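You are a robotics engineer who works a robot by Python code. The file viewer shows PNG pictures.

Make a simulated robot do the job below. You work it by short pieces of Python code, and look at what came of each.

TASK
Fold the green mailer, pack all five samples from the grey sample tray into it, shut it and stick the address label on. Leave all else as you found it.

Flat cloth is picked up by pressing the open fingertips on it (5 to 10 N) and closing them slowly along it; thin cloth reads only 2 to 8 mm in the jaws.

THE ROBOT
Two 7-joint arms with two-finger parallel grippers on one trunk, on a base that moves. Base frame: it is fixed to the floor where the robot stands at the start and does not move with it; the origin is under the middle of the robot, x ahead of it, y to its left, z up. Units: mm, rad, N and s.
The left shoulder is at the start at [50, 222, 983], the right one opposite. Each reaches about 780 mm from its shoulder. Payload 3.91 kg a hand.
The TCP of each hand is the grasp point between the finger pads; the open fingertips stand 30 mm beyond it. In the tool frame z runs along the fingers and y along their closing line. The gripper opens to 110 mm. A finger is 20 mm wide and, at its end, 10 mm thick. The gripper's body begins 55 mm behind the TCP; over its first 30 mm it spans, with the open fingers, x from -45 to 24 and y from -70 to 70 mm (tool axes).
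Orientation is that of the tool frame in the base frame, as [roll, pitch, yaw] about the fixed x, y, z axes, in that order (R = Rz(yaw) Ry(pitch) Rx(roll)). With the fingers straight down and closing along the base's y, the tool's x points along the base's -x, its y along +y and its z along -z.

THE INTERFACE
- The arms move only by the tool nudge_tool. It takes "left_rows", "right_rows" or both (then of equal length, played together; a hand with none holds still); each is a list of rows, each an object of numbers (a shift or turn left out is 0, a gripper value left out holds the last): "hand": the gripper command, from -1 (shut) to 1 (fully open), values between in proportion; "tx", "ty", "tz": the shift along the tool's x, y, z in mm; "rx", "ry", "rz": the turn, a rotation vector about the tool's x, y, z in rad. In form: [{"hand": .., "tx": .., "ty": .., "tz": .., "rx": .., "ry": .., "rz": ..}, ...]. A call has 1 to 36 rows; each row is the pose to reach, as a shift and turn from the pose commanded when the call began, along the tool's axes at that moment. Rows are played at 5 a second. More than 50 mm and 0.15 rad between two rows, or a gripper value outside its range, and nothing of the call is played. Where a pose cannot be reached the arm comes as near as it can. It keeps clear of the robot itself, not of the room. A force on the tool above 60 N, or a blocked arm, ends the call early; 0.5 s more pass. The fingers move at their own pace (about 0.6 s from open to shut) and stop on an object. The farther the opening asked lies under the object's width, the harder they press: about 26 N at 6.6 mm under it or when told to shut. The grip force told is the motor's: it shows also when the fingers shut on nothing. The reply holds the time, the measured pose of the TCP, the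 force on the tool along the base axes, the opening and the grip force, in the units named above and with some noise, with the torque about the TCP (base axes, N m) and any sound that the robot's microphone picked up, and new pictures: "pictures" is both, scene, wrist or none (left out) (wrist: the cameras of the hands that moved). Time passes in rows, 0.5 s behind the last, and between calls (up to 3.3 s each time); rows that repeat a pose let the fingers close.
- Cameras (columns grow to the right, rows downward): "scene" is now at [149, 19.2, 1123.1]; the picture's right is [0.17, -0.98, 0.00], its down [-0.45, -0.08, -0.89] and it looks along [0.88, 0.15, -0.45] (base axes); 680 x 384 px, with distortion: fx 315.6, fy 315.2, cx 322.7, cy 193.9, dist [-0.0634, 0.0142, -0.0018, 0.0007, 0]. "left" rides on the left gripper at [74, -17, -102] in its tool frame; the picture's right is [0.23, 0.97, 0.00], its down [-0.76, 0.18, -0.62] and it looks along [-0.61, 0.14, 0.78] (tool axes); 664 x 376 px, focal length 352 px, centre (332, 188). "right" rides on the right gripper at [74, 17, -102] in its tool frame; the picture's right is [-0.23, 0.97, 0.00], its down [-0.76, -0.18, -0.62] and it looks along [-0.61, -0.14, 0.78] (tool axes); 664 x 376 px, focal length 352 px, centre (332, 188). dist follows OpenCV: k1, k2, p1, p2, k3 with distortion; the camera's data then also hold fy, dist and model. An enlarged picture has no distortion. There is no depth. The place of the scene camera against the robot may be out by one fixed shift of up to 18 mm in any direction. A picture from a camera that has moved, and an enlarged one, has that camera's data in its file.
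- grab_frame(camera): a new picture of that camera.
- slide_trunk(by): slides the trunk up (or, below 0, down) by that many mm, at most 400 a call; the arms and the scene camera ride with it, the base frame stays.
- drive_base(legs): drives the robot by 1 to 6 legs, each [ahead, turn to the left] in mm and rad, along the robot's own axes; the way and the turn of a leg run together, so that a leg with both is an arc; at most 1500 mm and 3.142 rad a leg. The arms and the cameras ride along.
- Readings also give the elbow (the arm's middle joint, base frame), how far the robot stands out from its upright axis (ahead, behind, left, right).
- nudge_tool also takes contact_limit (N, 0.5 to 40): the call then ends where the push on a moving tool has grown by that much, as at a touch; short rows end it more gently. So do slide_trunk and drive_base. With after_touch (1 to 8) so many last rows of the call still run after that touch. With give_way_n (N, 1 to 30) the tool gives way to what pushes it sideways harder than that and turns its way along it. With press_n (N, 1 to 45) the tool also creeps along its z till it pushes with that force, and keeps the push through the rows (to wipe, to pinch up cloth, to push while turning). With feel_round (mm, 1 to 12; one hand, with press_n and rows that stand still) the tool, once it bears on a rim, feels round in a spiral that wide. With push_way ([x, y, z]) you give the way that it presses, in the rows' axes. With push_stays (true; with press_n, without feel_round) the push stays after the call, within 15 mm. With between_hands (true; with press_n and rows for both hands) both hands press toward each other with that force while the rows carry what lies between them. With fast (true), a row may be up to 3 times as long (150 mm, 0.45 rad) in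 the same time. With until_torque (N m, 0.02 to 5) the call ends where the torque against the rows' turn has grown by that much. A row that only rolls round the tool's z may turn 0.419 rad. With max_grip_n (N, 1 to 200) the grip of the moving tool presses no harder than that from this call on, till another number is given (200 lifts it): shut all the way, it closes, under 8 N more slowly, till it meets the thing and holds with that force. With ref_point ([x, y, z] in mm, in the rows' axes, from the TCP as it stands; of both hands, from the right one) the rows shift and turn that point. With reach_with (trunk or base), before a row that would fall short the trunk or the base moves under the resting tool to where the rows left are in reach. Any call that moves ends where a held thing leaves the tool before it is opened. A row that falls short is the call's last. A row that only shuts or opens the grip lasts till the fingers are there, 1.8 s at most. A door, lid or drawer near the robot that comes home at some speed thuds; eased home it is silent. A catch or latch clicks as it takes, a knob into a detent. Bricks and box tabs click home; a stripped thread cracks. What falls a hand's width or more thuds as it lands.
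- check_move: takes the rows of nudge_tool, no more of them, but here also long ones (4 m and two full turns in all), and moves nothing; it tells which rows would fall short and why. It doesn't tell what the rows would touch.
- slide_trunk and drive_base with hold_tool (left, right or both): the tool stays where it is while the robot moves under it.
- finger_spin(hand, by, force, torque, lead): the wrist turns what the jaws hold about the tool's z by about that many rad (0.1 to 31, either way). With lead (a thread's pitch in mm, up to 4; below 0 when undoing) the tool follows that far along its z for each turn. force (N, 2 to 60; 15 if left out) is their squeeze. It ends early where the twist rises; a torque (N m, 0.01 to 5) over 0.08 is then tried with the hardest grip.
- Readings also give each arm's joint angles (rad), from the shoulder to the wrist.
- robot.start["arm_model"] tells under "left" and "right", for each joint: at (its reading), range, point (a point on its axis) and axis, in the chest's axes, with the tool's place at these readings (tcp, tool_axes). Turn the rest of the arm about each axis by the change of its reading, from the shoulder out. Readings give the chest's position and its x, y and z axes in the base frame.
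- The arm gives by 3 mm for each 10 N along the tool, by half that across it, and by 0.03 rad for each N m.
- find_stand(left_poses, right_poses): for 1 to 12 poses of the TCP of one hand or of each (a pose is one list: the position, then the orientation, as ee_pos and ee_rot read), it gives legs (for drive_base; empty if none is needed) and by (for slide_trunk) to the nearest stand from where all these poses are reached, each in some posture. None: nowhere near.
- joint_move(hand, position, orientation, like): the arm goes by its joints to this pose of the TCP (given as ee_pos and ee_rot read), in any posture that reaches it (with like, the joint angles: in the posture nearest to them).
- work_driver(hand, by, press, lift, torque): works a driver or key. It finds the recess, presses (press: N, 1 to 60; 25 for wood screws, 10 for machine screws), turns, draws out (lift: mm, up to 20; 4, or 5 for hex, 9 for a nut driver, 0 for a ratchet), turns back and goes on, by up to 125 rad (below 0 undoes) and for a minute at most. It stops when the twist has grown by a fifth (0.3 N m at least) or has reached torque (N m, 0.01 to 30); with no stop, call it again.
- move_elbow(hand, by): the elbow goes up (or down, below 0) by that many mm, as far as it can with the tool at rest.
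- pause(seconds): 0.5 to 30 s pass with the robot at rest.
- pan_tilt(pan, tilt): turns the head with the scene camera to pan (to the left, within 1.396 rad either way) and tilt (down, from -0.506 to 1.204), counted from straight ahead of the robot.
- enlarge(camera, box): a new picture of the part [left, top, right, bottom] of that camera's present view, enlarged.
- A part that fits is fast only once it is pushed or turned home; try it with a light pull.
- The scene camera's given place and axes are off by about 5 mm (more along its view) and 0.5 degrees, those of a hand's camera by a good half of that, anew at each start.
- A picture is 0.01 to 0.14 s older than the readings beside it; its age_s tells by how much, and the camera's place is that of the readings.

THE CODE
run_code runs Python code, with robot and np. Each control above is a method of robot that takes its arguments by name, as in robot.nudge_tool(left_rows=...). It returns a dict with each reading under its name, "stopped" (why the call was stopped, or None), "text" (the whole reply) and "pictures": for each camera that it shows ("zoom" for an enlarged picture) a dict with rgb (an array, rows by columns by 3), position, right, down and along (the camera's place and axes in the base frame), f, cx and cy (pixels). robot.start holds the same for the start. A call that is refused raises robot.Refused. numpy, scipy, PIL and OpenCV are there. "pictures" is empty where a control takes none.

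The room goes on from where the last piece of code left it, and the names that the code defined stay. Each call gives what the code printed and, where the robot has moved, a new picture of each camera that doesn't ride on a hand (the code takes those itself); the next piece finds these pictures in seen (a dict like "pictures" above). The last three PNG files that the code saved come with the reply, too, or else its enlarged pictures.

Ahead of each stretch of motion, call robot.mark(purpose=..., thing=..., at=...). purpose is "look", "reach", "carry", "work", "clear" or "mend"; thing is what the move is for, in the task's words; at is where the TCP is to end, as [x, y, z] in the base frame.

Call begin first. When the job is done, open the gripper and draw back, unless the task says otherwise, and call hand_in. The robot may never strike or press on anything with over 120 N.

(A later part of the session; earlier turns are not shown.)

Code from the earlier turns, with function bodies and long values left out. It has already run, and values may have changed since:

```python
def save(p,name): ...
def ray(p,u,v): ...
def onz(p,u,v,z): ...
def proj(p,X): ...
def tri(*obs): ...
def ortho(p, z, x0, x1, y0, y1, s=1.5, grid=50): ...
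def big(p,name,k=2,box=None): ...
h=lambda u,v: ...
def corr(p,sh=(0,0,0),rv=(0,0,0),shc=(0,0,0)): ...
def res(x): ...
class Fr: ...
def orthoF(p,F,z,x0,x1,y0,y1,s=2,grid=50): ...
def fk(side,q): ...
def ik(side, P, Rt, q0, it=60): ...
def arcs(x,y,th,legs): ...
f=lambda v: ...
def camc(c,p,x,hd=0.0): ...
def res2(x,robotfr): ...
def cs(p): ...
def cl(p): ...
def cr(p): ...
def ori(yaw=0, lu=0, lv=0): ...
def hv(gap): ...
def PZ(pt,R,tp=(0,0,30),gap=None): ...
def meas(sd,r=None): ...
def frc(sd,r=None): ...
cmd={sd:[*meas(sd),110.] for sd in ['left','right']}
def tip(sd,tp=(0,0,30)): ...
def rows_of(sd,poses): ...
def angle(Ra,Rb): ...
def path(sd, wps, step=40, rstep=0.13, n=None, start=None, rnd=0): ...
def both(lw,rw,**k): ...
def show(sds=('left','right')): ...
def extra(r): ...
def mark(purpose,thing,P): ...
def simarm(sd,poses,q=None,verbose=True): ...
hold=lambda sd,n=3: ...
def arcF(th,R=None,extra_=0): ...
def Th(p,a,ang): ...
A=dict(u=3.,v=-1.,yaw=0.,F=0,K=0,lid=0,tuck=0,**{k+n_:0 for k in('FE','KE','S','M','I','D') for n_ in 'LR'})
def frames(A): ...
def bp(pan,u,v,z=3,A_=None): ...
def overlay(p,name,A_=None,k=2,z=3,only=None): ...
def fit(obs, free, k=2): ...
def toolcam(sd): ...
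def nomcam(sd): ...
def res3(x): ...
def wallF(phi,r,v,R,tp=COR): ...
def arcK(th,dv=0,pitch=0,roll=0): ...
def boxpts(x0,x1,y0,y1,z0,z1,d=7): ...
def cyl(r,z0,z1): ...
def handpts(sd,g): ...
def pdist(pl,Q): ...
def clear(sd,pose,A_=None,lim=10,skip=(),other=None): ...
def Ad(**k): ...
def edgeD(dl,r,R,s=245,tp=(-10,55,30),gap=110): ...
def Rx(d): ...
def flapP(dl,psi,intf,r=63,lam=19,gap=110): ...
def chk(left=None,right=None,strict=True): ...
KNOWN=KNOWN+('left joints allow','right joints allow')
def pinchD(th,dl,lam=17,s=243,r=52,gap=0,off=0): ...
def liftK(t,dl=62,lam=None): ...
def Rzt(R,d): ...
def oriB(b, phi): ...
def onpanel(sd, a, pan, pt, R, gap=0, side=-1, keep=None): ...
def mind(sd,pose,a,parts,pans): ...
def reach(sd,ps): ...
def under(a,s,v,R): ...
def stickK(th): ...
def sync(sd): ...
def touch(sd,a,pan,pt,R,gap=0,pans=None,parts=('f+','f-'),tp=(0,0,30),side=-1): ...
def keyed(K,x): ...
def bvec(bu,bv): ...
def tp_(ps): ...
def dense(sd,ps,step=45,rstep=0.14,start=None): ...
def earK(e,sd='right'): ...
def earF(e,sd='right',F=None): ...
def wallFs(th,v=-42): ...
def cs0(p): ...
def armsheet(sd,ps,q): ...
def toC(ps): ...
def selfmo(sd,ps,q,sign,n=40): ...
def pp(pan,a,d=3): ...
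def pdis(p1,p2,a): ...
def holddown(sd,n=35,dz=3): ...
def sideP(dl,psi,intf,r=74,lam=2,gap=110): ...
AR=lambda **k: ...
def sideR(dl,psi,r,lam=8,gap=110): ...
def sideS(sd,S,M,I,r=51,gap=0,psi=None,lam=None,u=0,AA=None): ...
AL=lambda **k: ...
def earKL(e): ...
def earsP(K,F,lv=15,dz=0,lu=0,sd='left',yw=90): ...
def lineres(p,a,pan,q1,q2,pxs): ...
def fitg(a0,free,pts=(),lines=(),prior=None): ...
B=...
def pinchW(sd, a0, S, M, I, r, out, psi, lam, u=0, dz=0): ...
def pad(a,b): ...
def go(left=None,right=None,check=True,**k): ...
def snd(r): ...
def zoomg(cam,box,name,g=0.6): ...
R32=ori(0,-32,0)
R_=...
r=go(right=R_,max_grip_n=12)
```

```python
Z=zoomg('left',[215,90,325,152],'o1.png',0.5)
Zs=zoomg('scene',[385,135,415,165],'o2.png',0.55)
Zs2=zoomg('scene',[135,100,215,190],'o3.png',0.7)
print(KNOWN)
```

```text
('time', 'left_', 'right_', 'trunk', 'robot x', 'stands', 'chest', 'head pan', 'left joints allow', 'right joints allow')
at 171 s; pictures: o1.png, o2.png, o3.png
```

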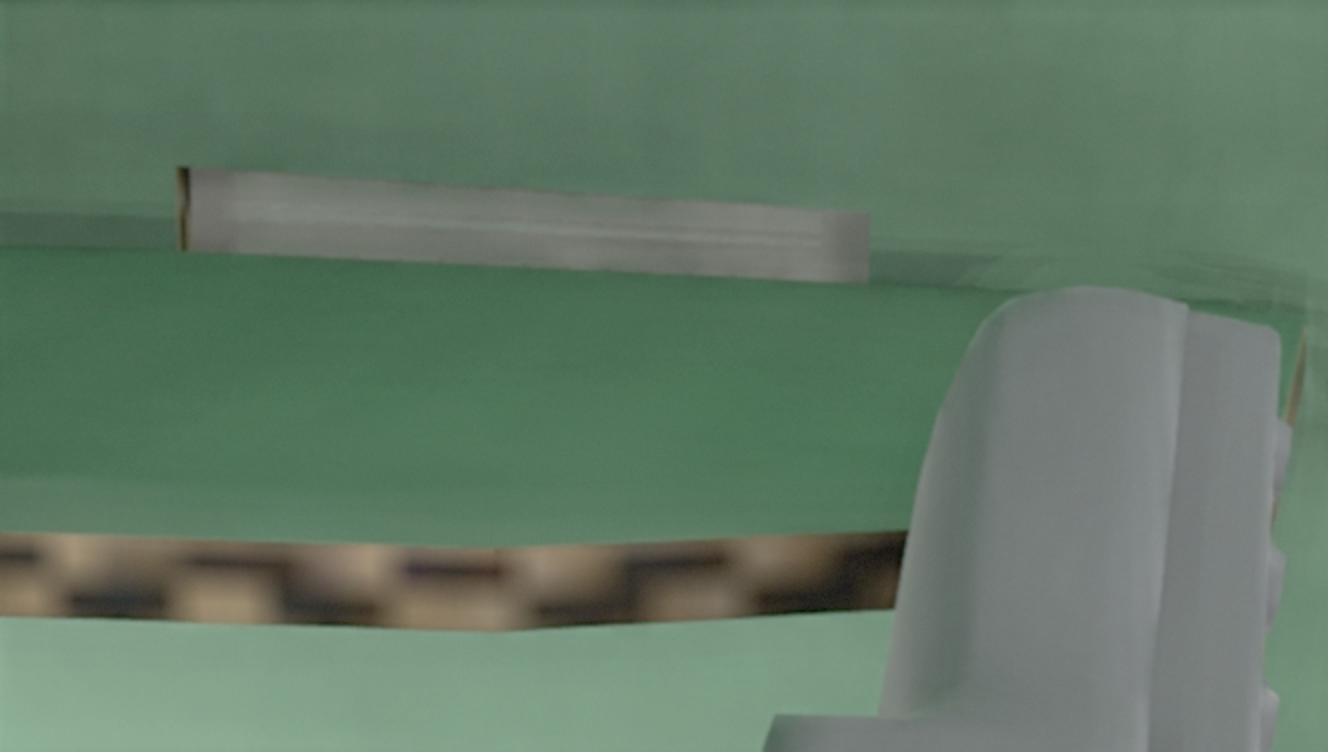

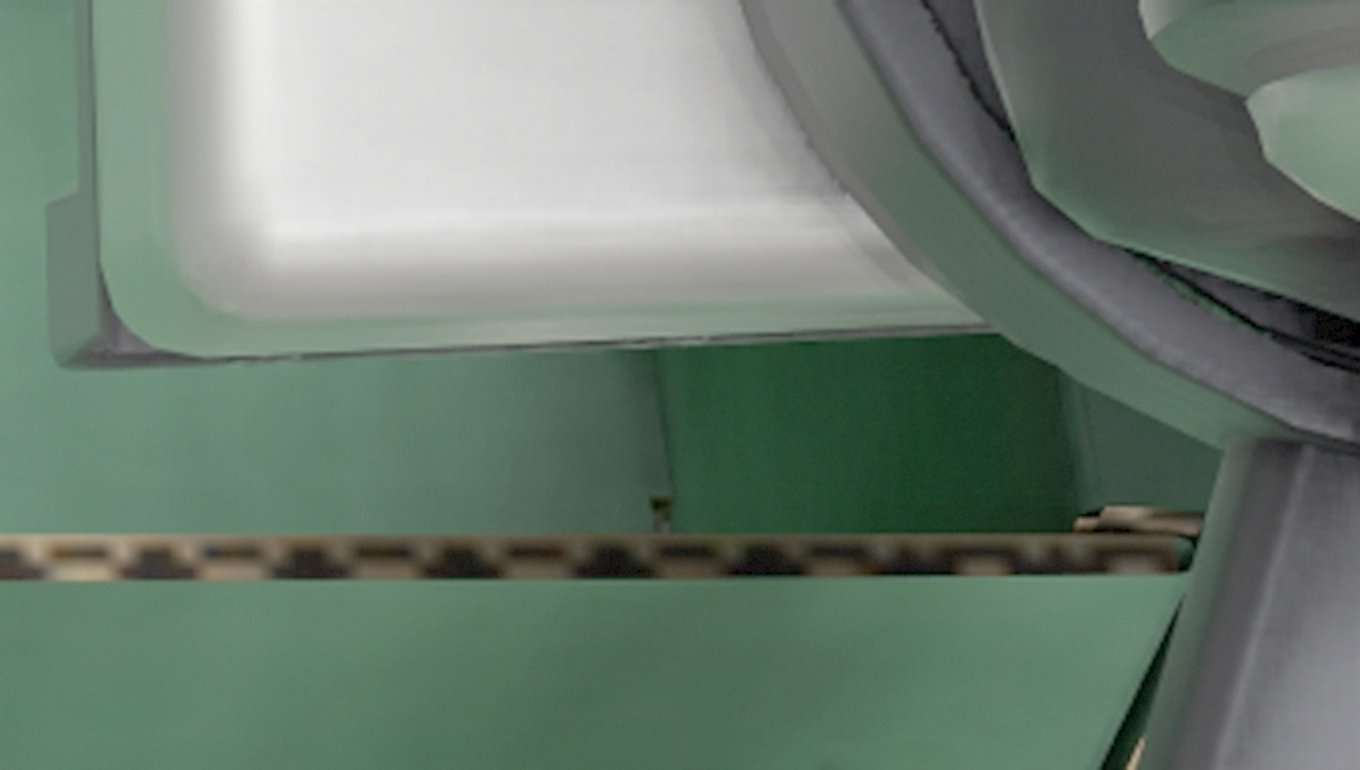

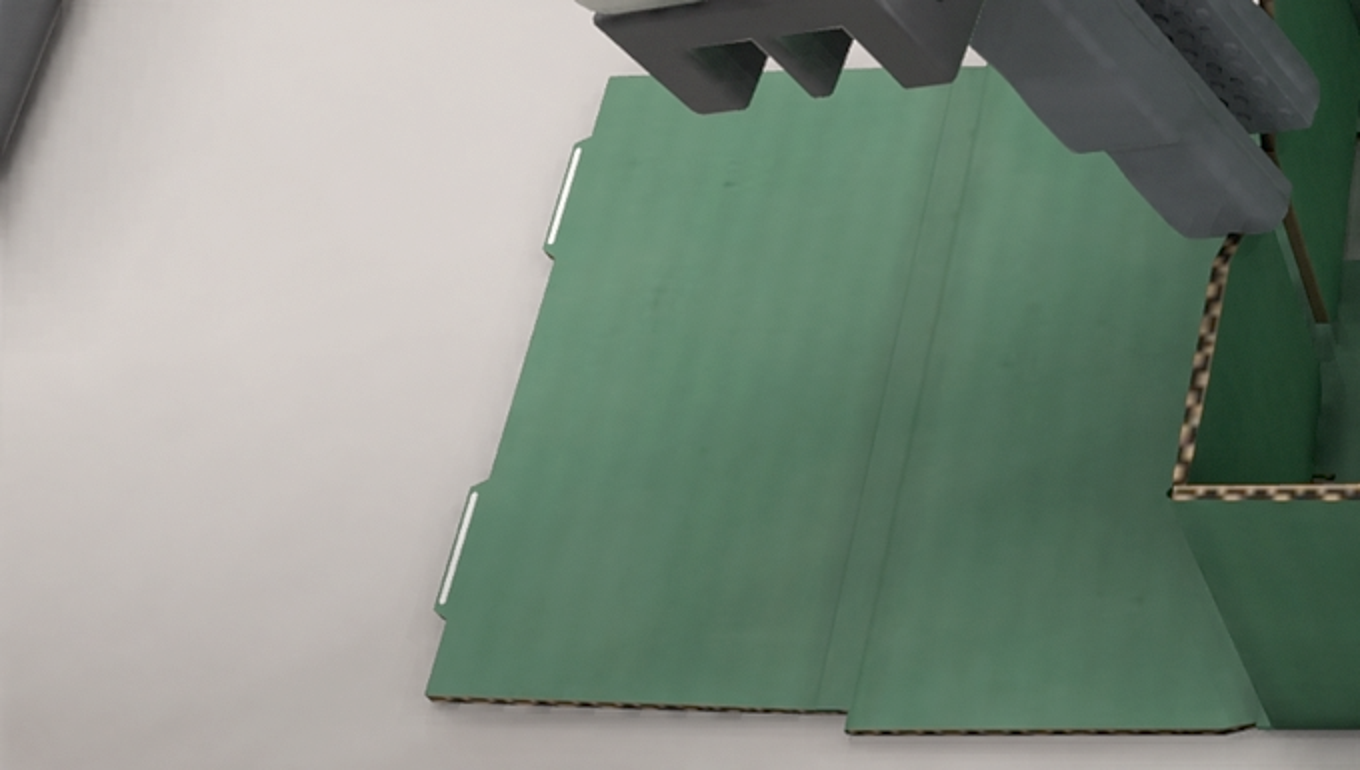

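```python
R_=[PZ([u,v_,z],Rx(ps_)@ori(0,-lam,0),gap=g) for u,v_,z,ps_,lam,g in [(12,-138,9,-6,33,14),(13,-140,14,-9,34,17),(13.5,-141.5,14,-12,35,20.5),(13.5,-141.5,7,-12,35,20.5),(13.5,-141.5,1,-12,35,20.5),(13.5,-141.5,-2,-12,35,20.5),(13.5,-141.5,-2,-12,35,20.5)]]
mark('work','right inner wall of the mailer',R_[-1][0])
r=go(right=R_)
print(snd(r)); print(r['text'][:100])
Z=zoomg('right',[232,175,342,250],'o1.png',0.5)
Zs=zoomg('scene',[375,135,425,165],'o2.png',0.55)
```

```text
t 172.7 stopped: None []
 left: tip [ 10.8 109.7  61.7] cmd-meas [ 1.   2.  -6.9] ang 1.1 F [ 1.2  0.1 14.6] gap 11.5 grip 0.0 elbow [-137.3  418.   335.2]
 right: tip [  11.5 -138.2   14. ] cmd-meas [  1.4  -2.5 -16.6] ang 2.2 F [ 0.1 -5.6 43.2] gap 21.0 grip 0.9 elbow [-144.3 -389.4  221.3]
[]
time: 172.7
left_ee_pos: [722.7, 101.1, 949.1]
left_ee_rot: [-3.075, -0.322, -1.431]
left_contact_fo
at 173 s; pictures: scene, o1.png, o2.png
```

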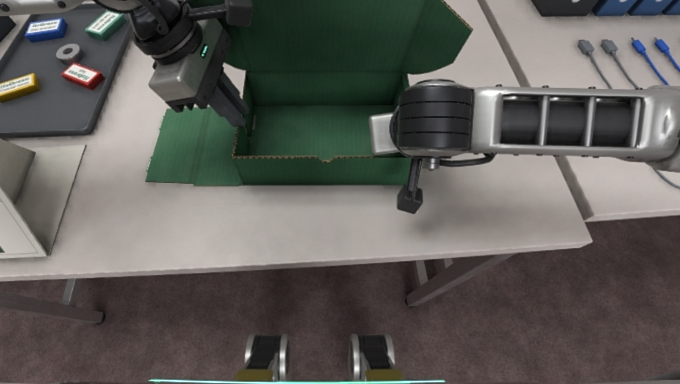

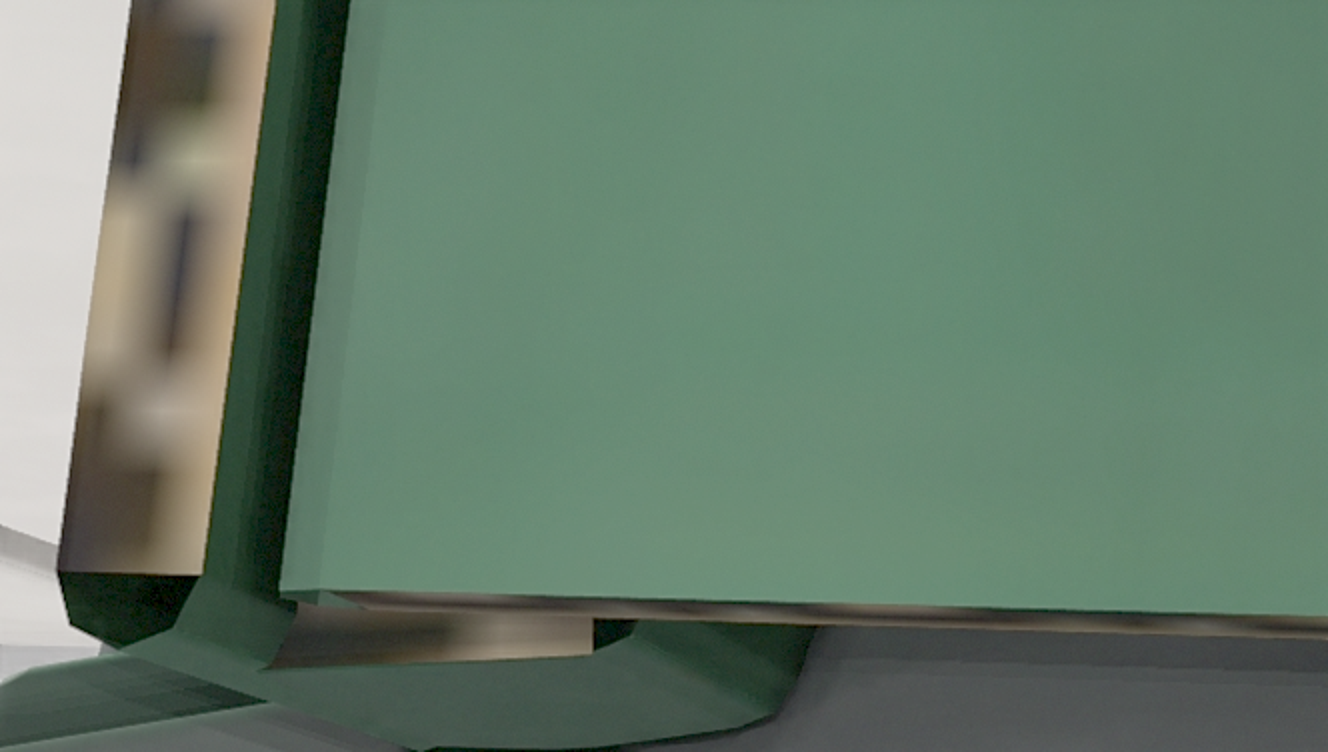

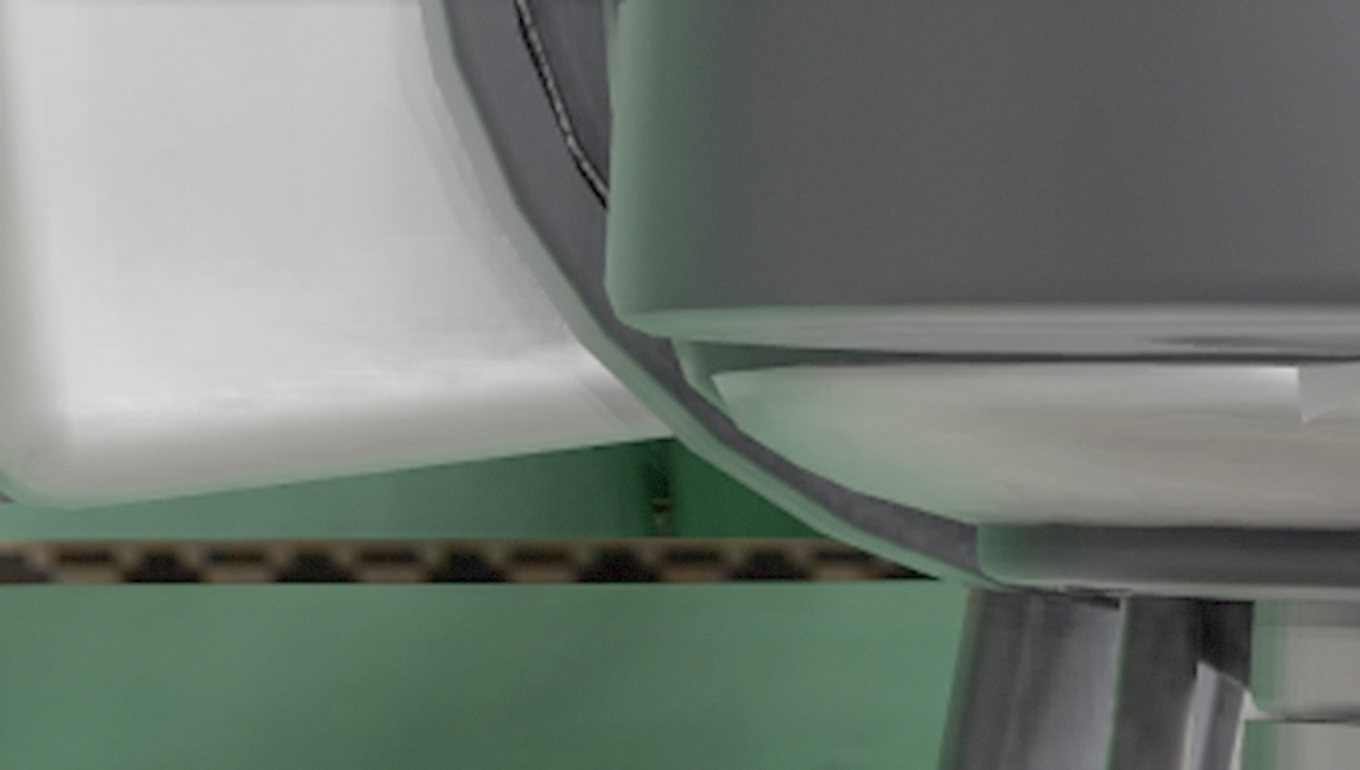

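```python
R_=[PZ([u,v_,z],Rx(ps_)@ori(0,-lam,0),gap=g) for u,v_,z,ps_,lam,g in [(12.5,-139.5,9,-11,35,20.5),(11.5,-138,19,-9,34,20.5),(9,-135.5,26,-4,30,24),(6,-133.5,33,0,25,28),(6,-133.5,33,0,25,28)]]
mark('clear','right inner wall of the mailer',R_[-1][0])
r=go(right=R_,pictures='wrist')
print(snd(r)); print(r['text'][:100])
Rp=cr(r['pictures']['right']); big(Rp,'o3.png')
Z=zoomg('right',[225,20,385,140],'o1.png',0.5)
Zs=zoomg('scene',[365,110,445,175],'o2.png',0.55)
```

```text
t 174.7 stopped: None []
 left: tip [ 11.  109.6  61.6] cmd-meas [ 0.7  2.1 -6.8] ang 0.9 F [-1.1 -0.3 16. ] gap 11.5 grip 0.2 elbow [-140.8  415.6  337.4]
 right: tip [   5.6 -133.7   34.8] cmd-meas [ 0.5  0.  -1.7] ang 0.5 F [ 0.2  0.9 -0.8] gap 27.8 grip 0.0 elbow [-157.3 -413.4  234. ]
[]
time: 174.7
left_ee_pos: [723.0, 101.1, 949.0]
left_ee_rot: [-3.08, -0.323, -1.432]
left_contact_for
at 175 s; pictures: scene, o3.png, o1.png, o2.png
```

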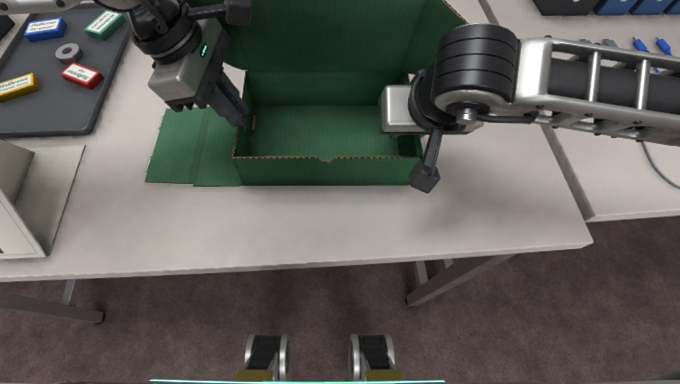

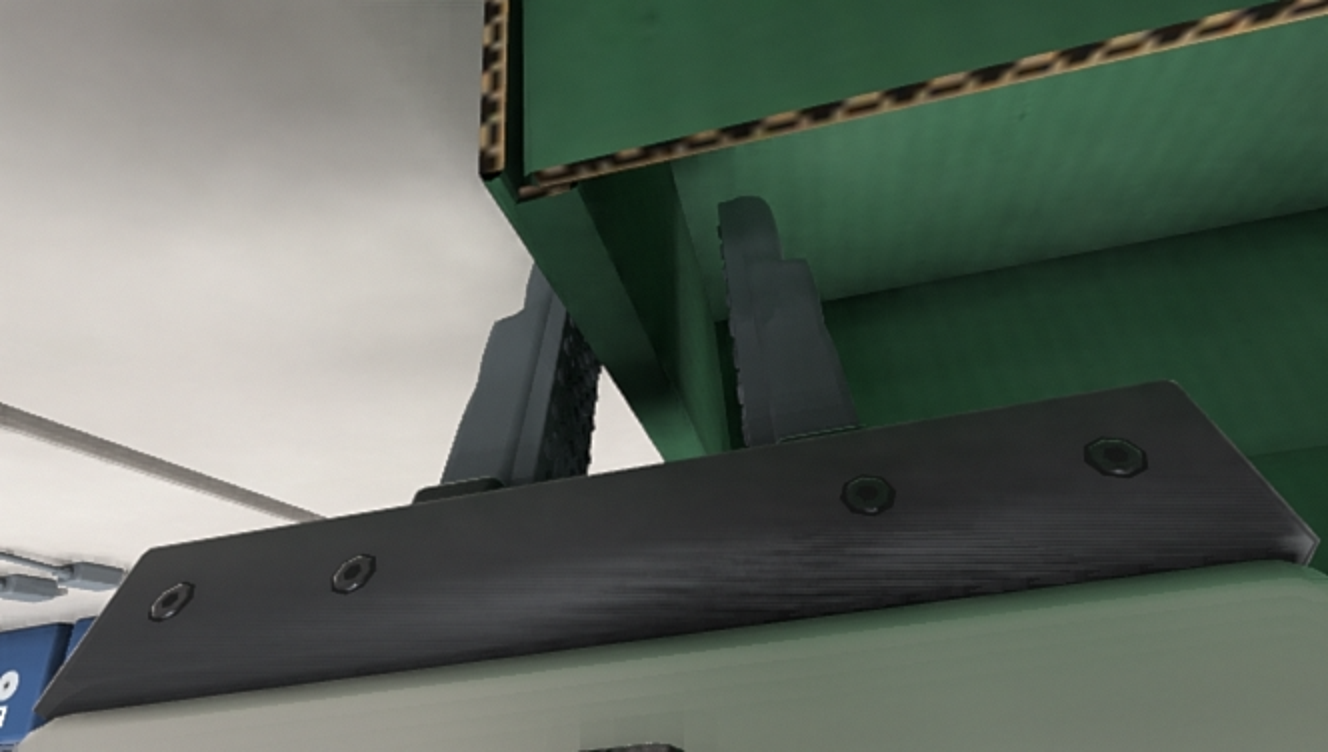

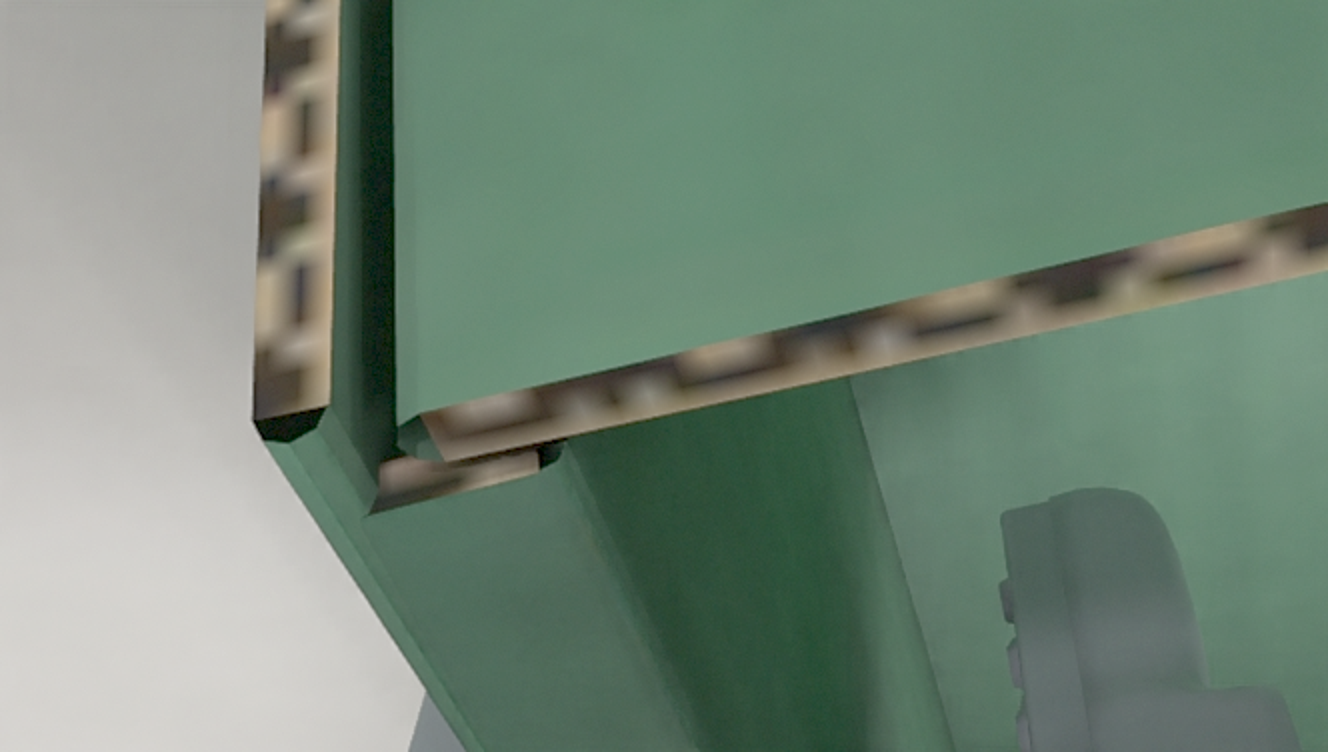

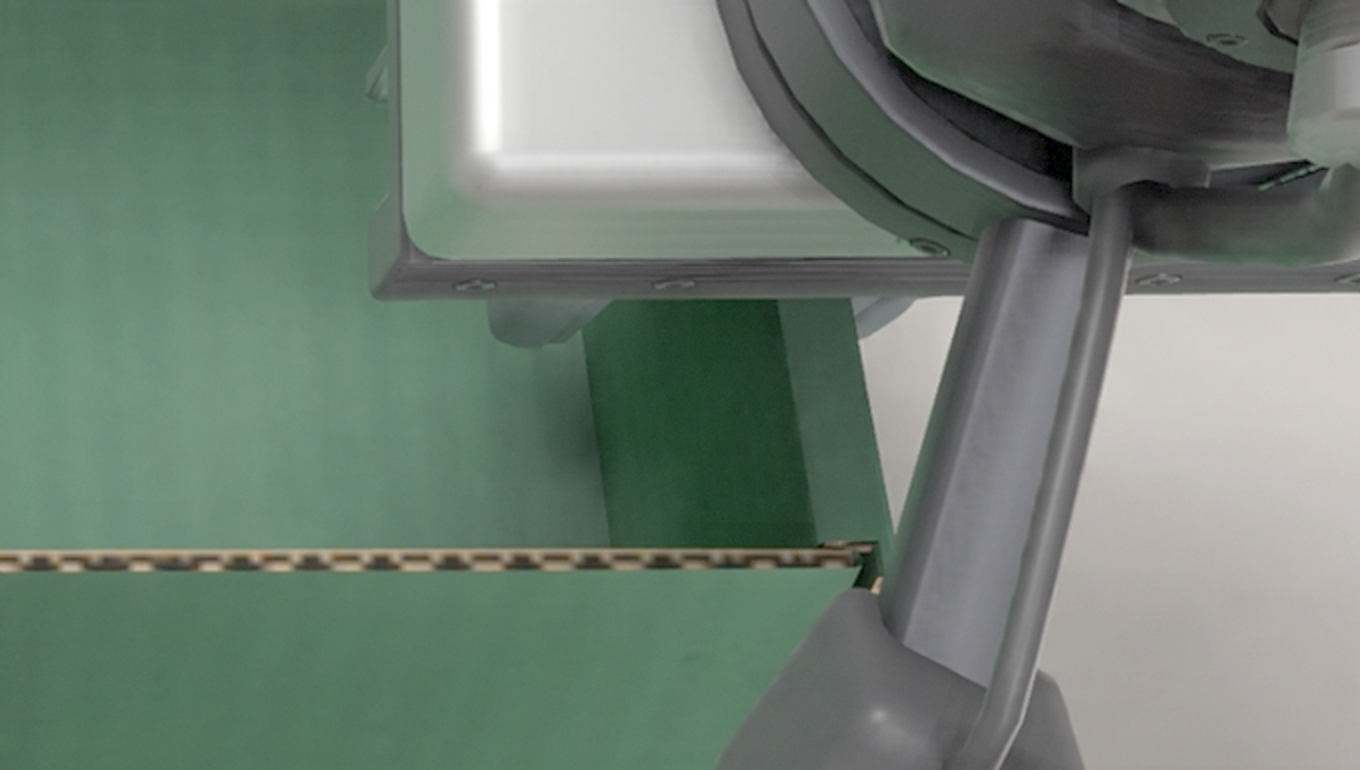

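```python
e=robot.enlarge(camera='right',box=[310,100,400,170]); print(e['text'])
Z=cr(e['pictures']['zoom']); Z2=dict(Z); Z2['rgb']=np.clip(255*(np.asarray(Z['rgb'])/255)**0.5,0,255); big(Z2,'o1.png')
a=dict(B); a.update(SR=90,MR=90,IR=90,KER=90,FER=90,F=88,v=-11,u=14)
overlay(Z2,'o2.png',a,only=['s1R','s2R','base'])
print(robot.check_move(right_rows=[{'tz':0}])['text'])
```

```text
5.37 times; it has an f, cx and cy of its own
every row is in reach
at 175 s; pictures: scene, o1.png, o2.png
```

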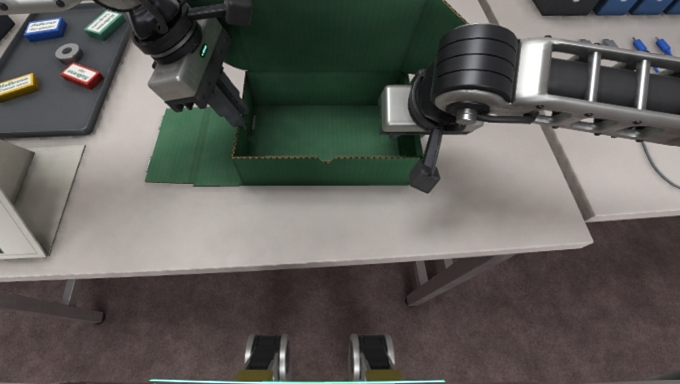

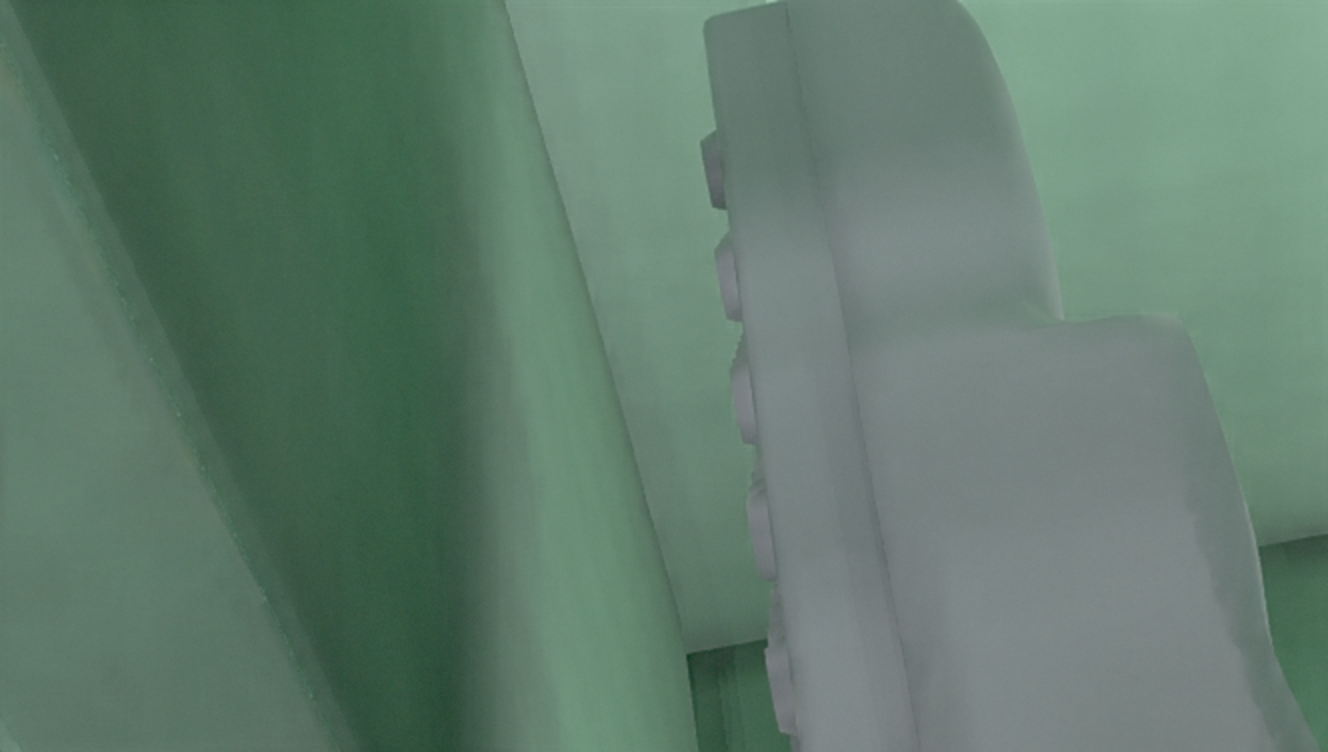

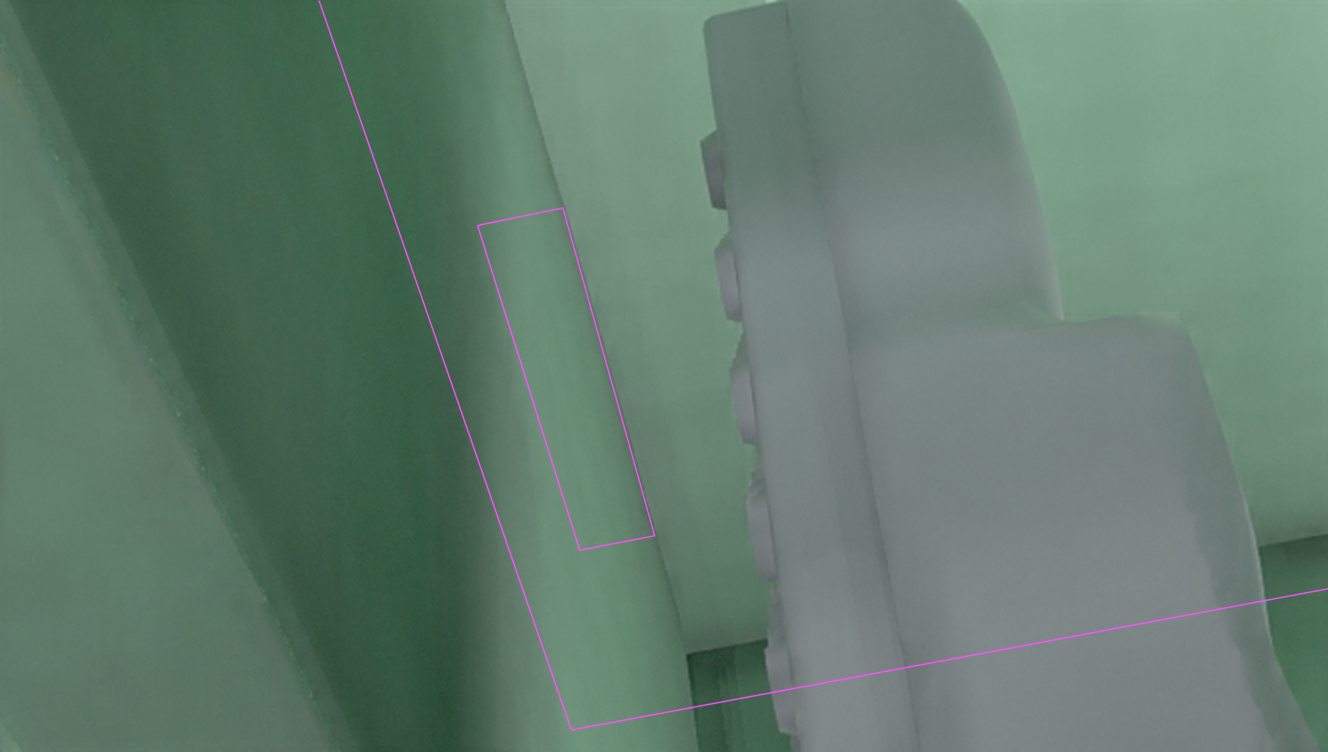

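```python
import functools
if not hasattr(robot,'_wrapped'):
    for nm in ('enlarge','grab_frame','check_move','mark','pause'):
        def mk(f,nm=nm):
            def g(*a,**k):
                r=f(*a,**k)
                try:
                    s=snd(r)
                    if s: print('SOUND in',nm,s)
                except Exception: pass
                return r
            return g
        try: setattr(robot,nm,mk(getattr(robot,nm)))
        except Exception as e: print('no wrap',e)
    try: robot._wrapped=True
    except Exception: pass
P,R,g=cmd['left']
L_=[(P+[0,0,6],R,14),(P+[0,0,12],R,20),(P+[0,2,20],R,30),(P+[0,6,32],R,42),(P+[0,6,32],R,42)]
mark('clear','both left ears of the mailer',L_[-1][0])
r=go(left=L_,pictures='both')
print(snd(r))
Lp=cl(r['pictures']['left']); Sx=cs(r['pictures']['scene']); Rp=cr(robot.grab_frame(camera='right')['pictures']['right'])
A.update(SR=90,MR=90,IR=90,KER=90,FER=90,F=85,K=85)
overlay(Lp,'o2.png'); overlay(Sx,'o3.png')
Z=zoomg('right',[225,20,385,140],'o1.png',0.5)
```

```text
t 176.0 stopped: None []
 left: tip [  9.1 117.1  85. ] cmd-meas [2.3 0.9 1.7] ang 0.5 F [ 0.8  0.1 -0.2] gap 41.6 grip 0.0 elbow [-144.6  425.9  350.2]
 right: tip [   7.1 -133.3   33.4] cmd-meas [-1.  -0.4 -0.4] ang 0.4 F [ 0.8 -0.5  0.9] gap 27.8 grip 0.1 elbow [-157.3 -413.4  234. ]
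[]
at 176 s; pictures: scene, o2.png, o3.png, o1.png
```

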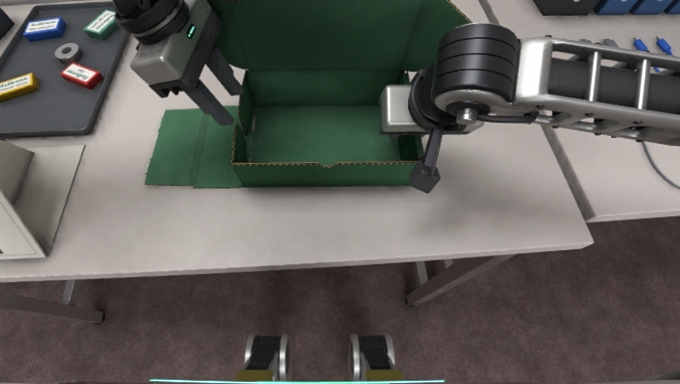

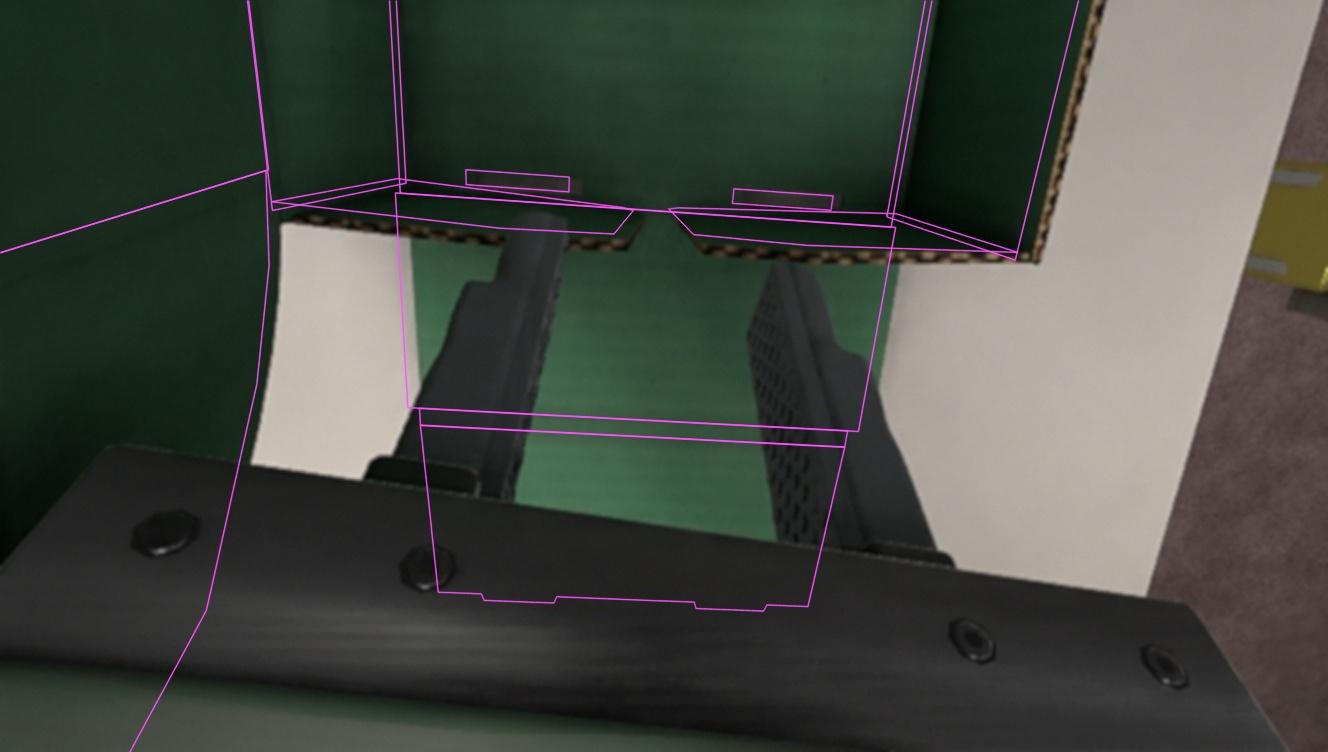

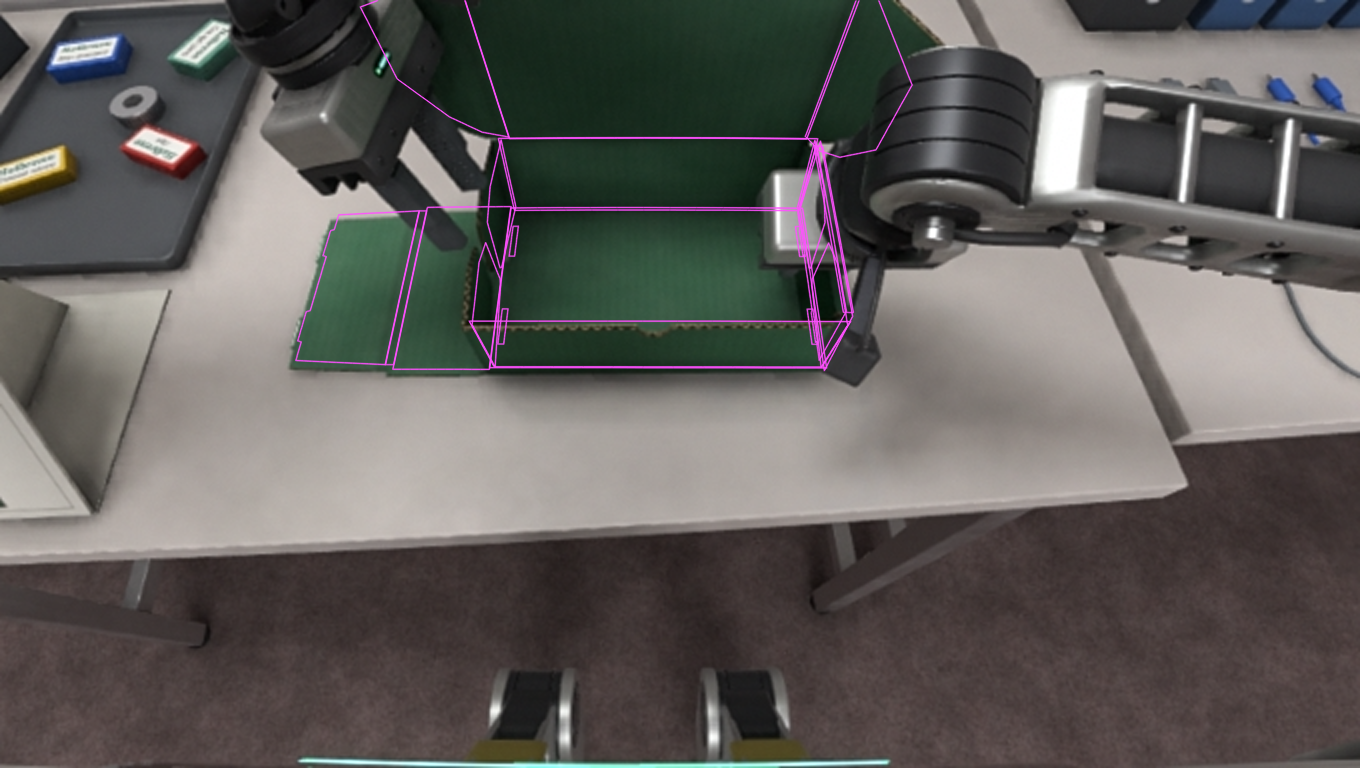

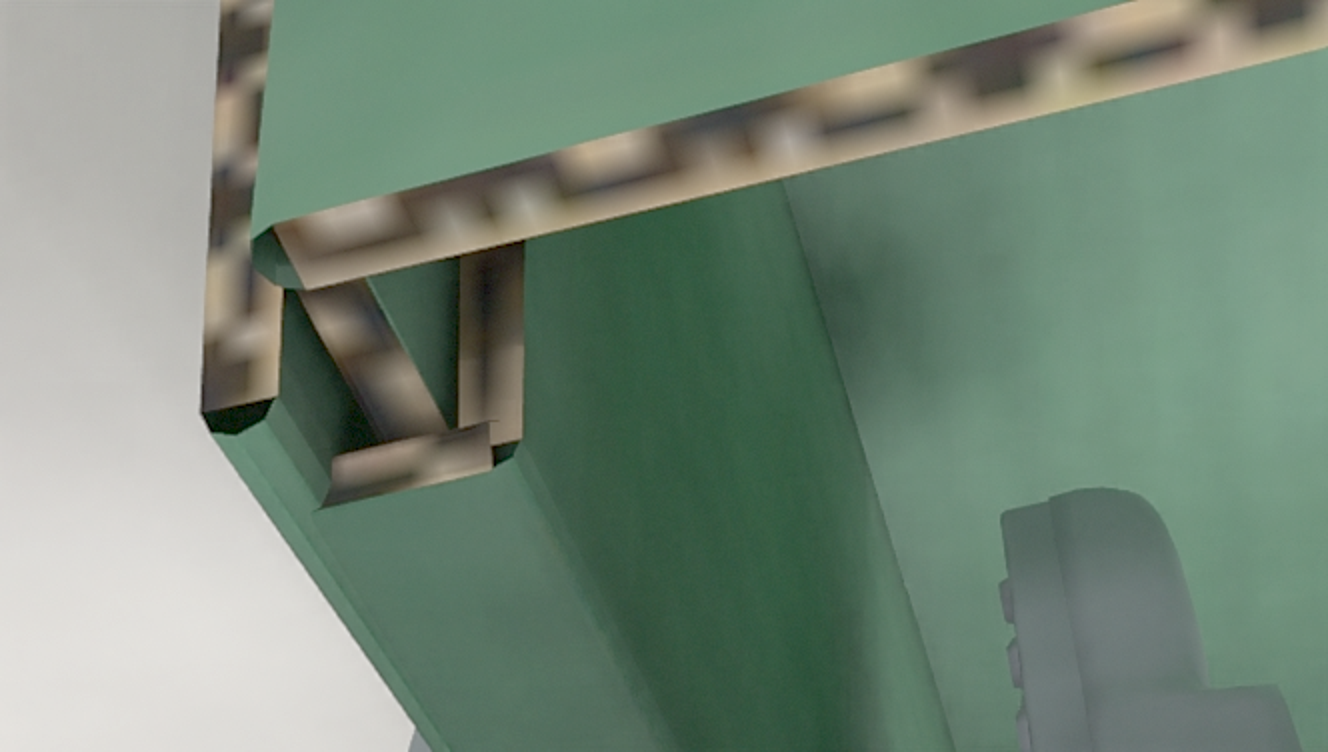

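```python
A.update(u=8,v=-12,F=83.5,K=85.5)
A2=Ad(v=A['v']-160)
OPL=(0,55,30); RSL=Rx(-3)@ori(0,-2,0)
e0=bp('IL',0,275.5,0,A2); print(e0)
P,R,g=cmd['right']; P=P+[1,0.3,0]
sm=lambda n:(1-np.cos(np.pi*np.arange(1,n+1)/n))/2
R_=[(P,R,14),(P,R,0),(P,R,0),(P,R,0)]+[(P+[0,-160*s,0],R,0) for s in sm(10)]
L_=path('left',[PZ([0,95,92],ori(45,-1,10),gap=75),PZ(e0+[0,8,30],RSL,OPL,110)],n=len(R_),rnd=0.5)
q=None
for i,(l,p) in enumerate(zip(L_,R_)):
    a=Ad(v=A['v']+(p[0]-P)[1]); q=simarm('left',[l],q,verbose=False)
    print(tp_(l).round(),round(l[2]),clear('left',l,a,lim=8),armsheet('left',l,q)[:3])
print(chk(L_,R_,strict=False))
```

```text
[  9.8 103.5   0. ]
[  9. 114.  87.] 47 ['body-lid 3', 'body-DL -1'] (170, 56, 79)
[  8. 111.  88.] 53 ['body-lid 4', 'body-tuck 5', 'body-DL -1'] (178, 60, 78)
[  6. 107.  89.] 58 ['body-lid 4', 'body-tuck 5', 'body-DL -1'] (187, 63, 76)
[  4. 103.  90.] 63 ['body-lid 3', 'body-tuck 5', 'body-DL -1'] (196, 66, 75)
[  2. 100.  91.] 68 ['body-lid 2', 'body-tuck 4', 'body-DL -0'] (204, 69, 75)
[ 1. 96. 91.] 74 ['body-lid 5', 'body-DL 4'] (211, 72, 74)
[ 1. 91. 86.] 78 ['body-DL 6'] (216, 71, 70)
[ 2. 86. 79.] 83 [] (223, 69, 65)
[ 3. 81. 71.] 87 ['f--KEL 8'] (230, 68, 60)
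[ 4. 76. 63.] 92 [] (239, 66, 57)
[ 6. 71. 56.] 96 [] (248, 65, 54)
[ 7. 67. 48.] 101 [] (257, 64, 52)
[ 8. 62. 40.] 105 [] (260, 63, 51)
[10. 57. 33.] 110 [] (264, 63, 51)
True
at 176 s; pictures: scene
```

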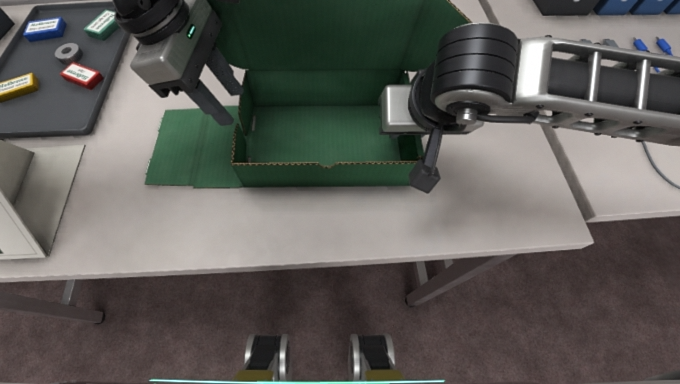

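```python
L_=path('left',[PZ([-12,118,94],ori(62,-3,14),gap=50),PZ([-8,92,88],ori(30,-3,8),gap=85),PZ(e0+[0,8,28],RSL,OPL,110)],n=len(R_),rnd=0.5)
for i,(l,p) in enumerate(zip(L_,R_)):
    a=Ad(v=A['v']+(p[0]-P)[1]); c=clear('left',l,a,lim=8)
    if c: print(i,c)
mark('carry','green mailer, away from the instruction sheet',R_[-1][0])
r=go(L_,R_,max_grip_n=20,pictures='both')
A['v']-=160
Lp=cl(r['pictures']['left']); Sx=cs(r['pictures']['scene']); Rp=cr(r['pictures']['right'])
overlay(Lp,'o2.png'); overlay(Sx,'o1.png'); overlay(Rp,'o3.png')
```

```text
0 ['body-DL -1']
1 ['body-DL 6']
t 180.1 stopped: None []
 left: tip [ 7.5 54.9 29.4] cmd-meas [2.4 1.5 1.5] ang 0.4 F [ 0.4 -0.1 -0.4] gap 109.7 grip 0.1 elbow [-85.9 329.1 342.4]
 right: tip [   5.7 -294.4   35.1] cmd-meas [ 1.4  1.1 -2. ] ang 0.3 F [0.2 0.3 0. ] gap 9.3 grip 17.3 elbow [-278.3 -503.9  287. ]
at 180 s; pictures: scene, o2.png, o1.png, o3.png
```

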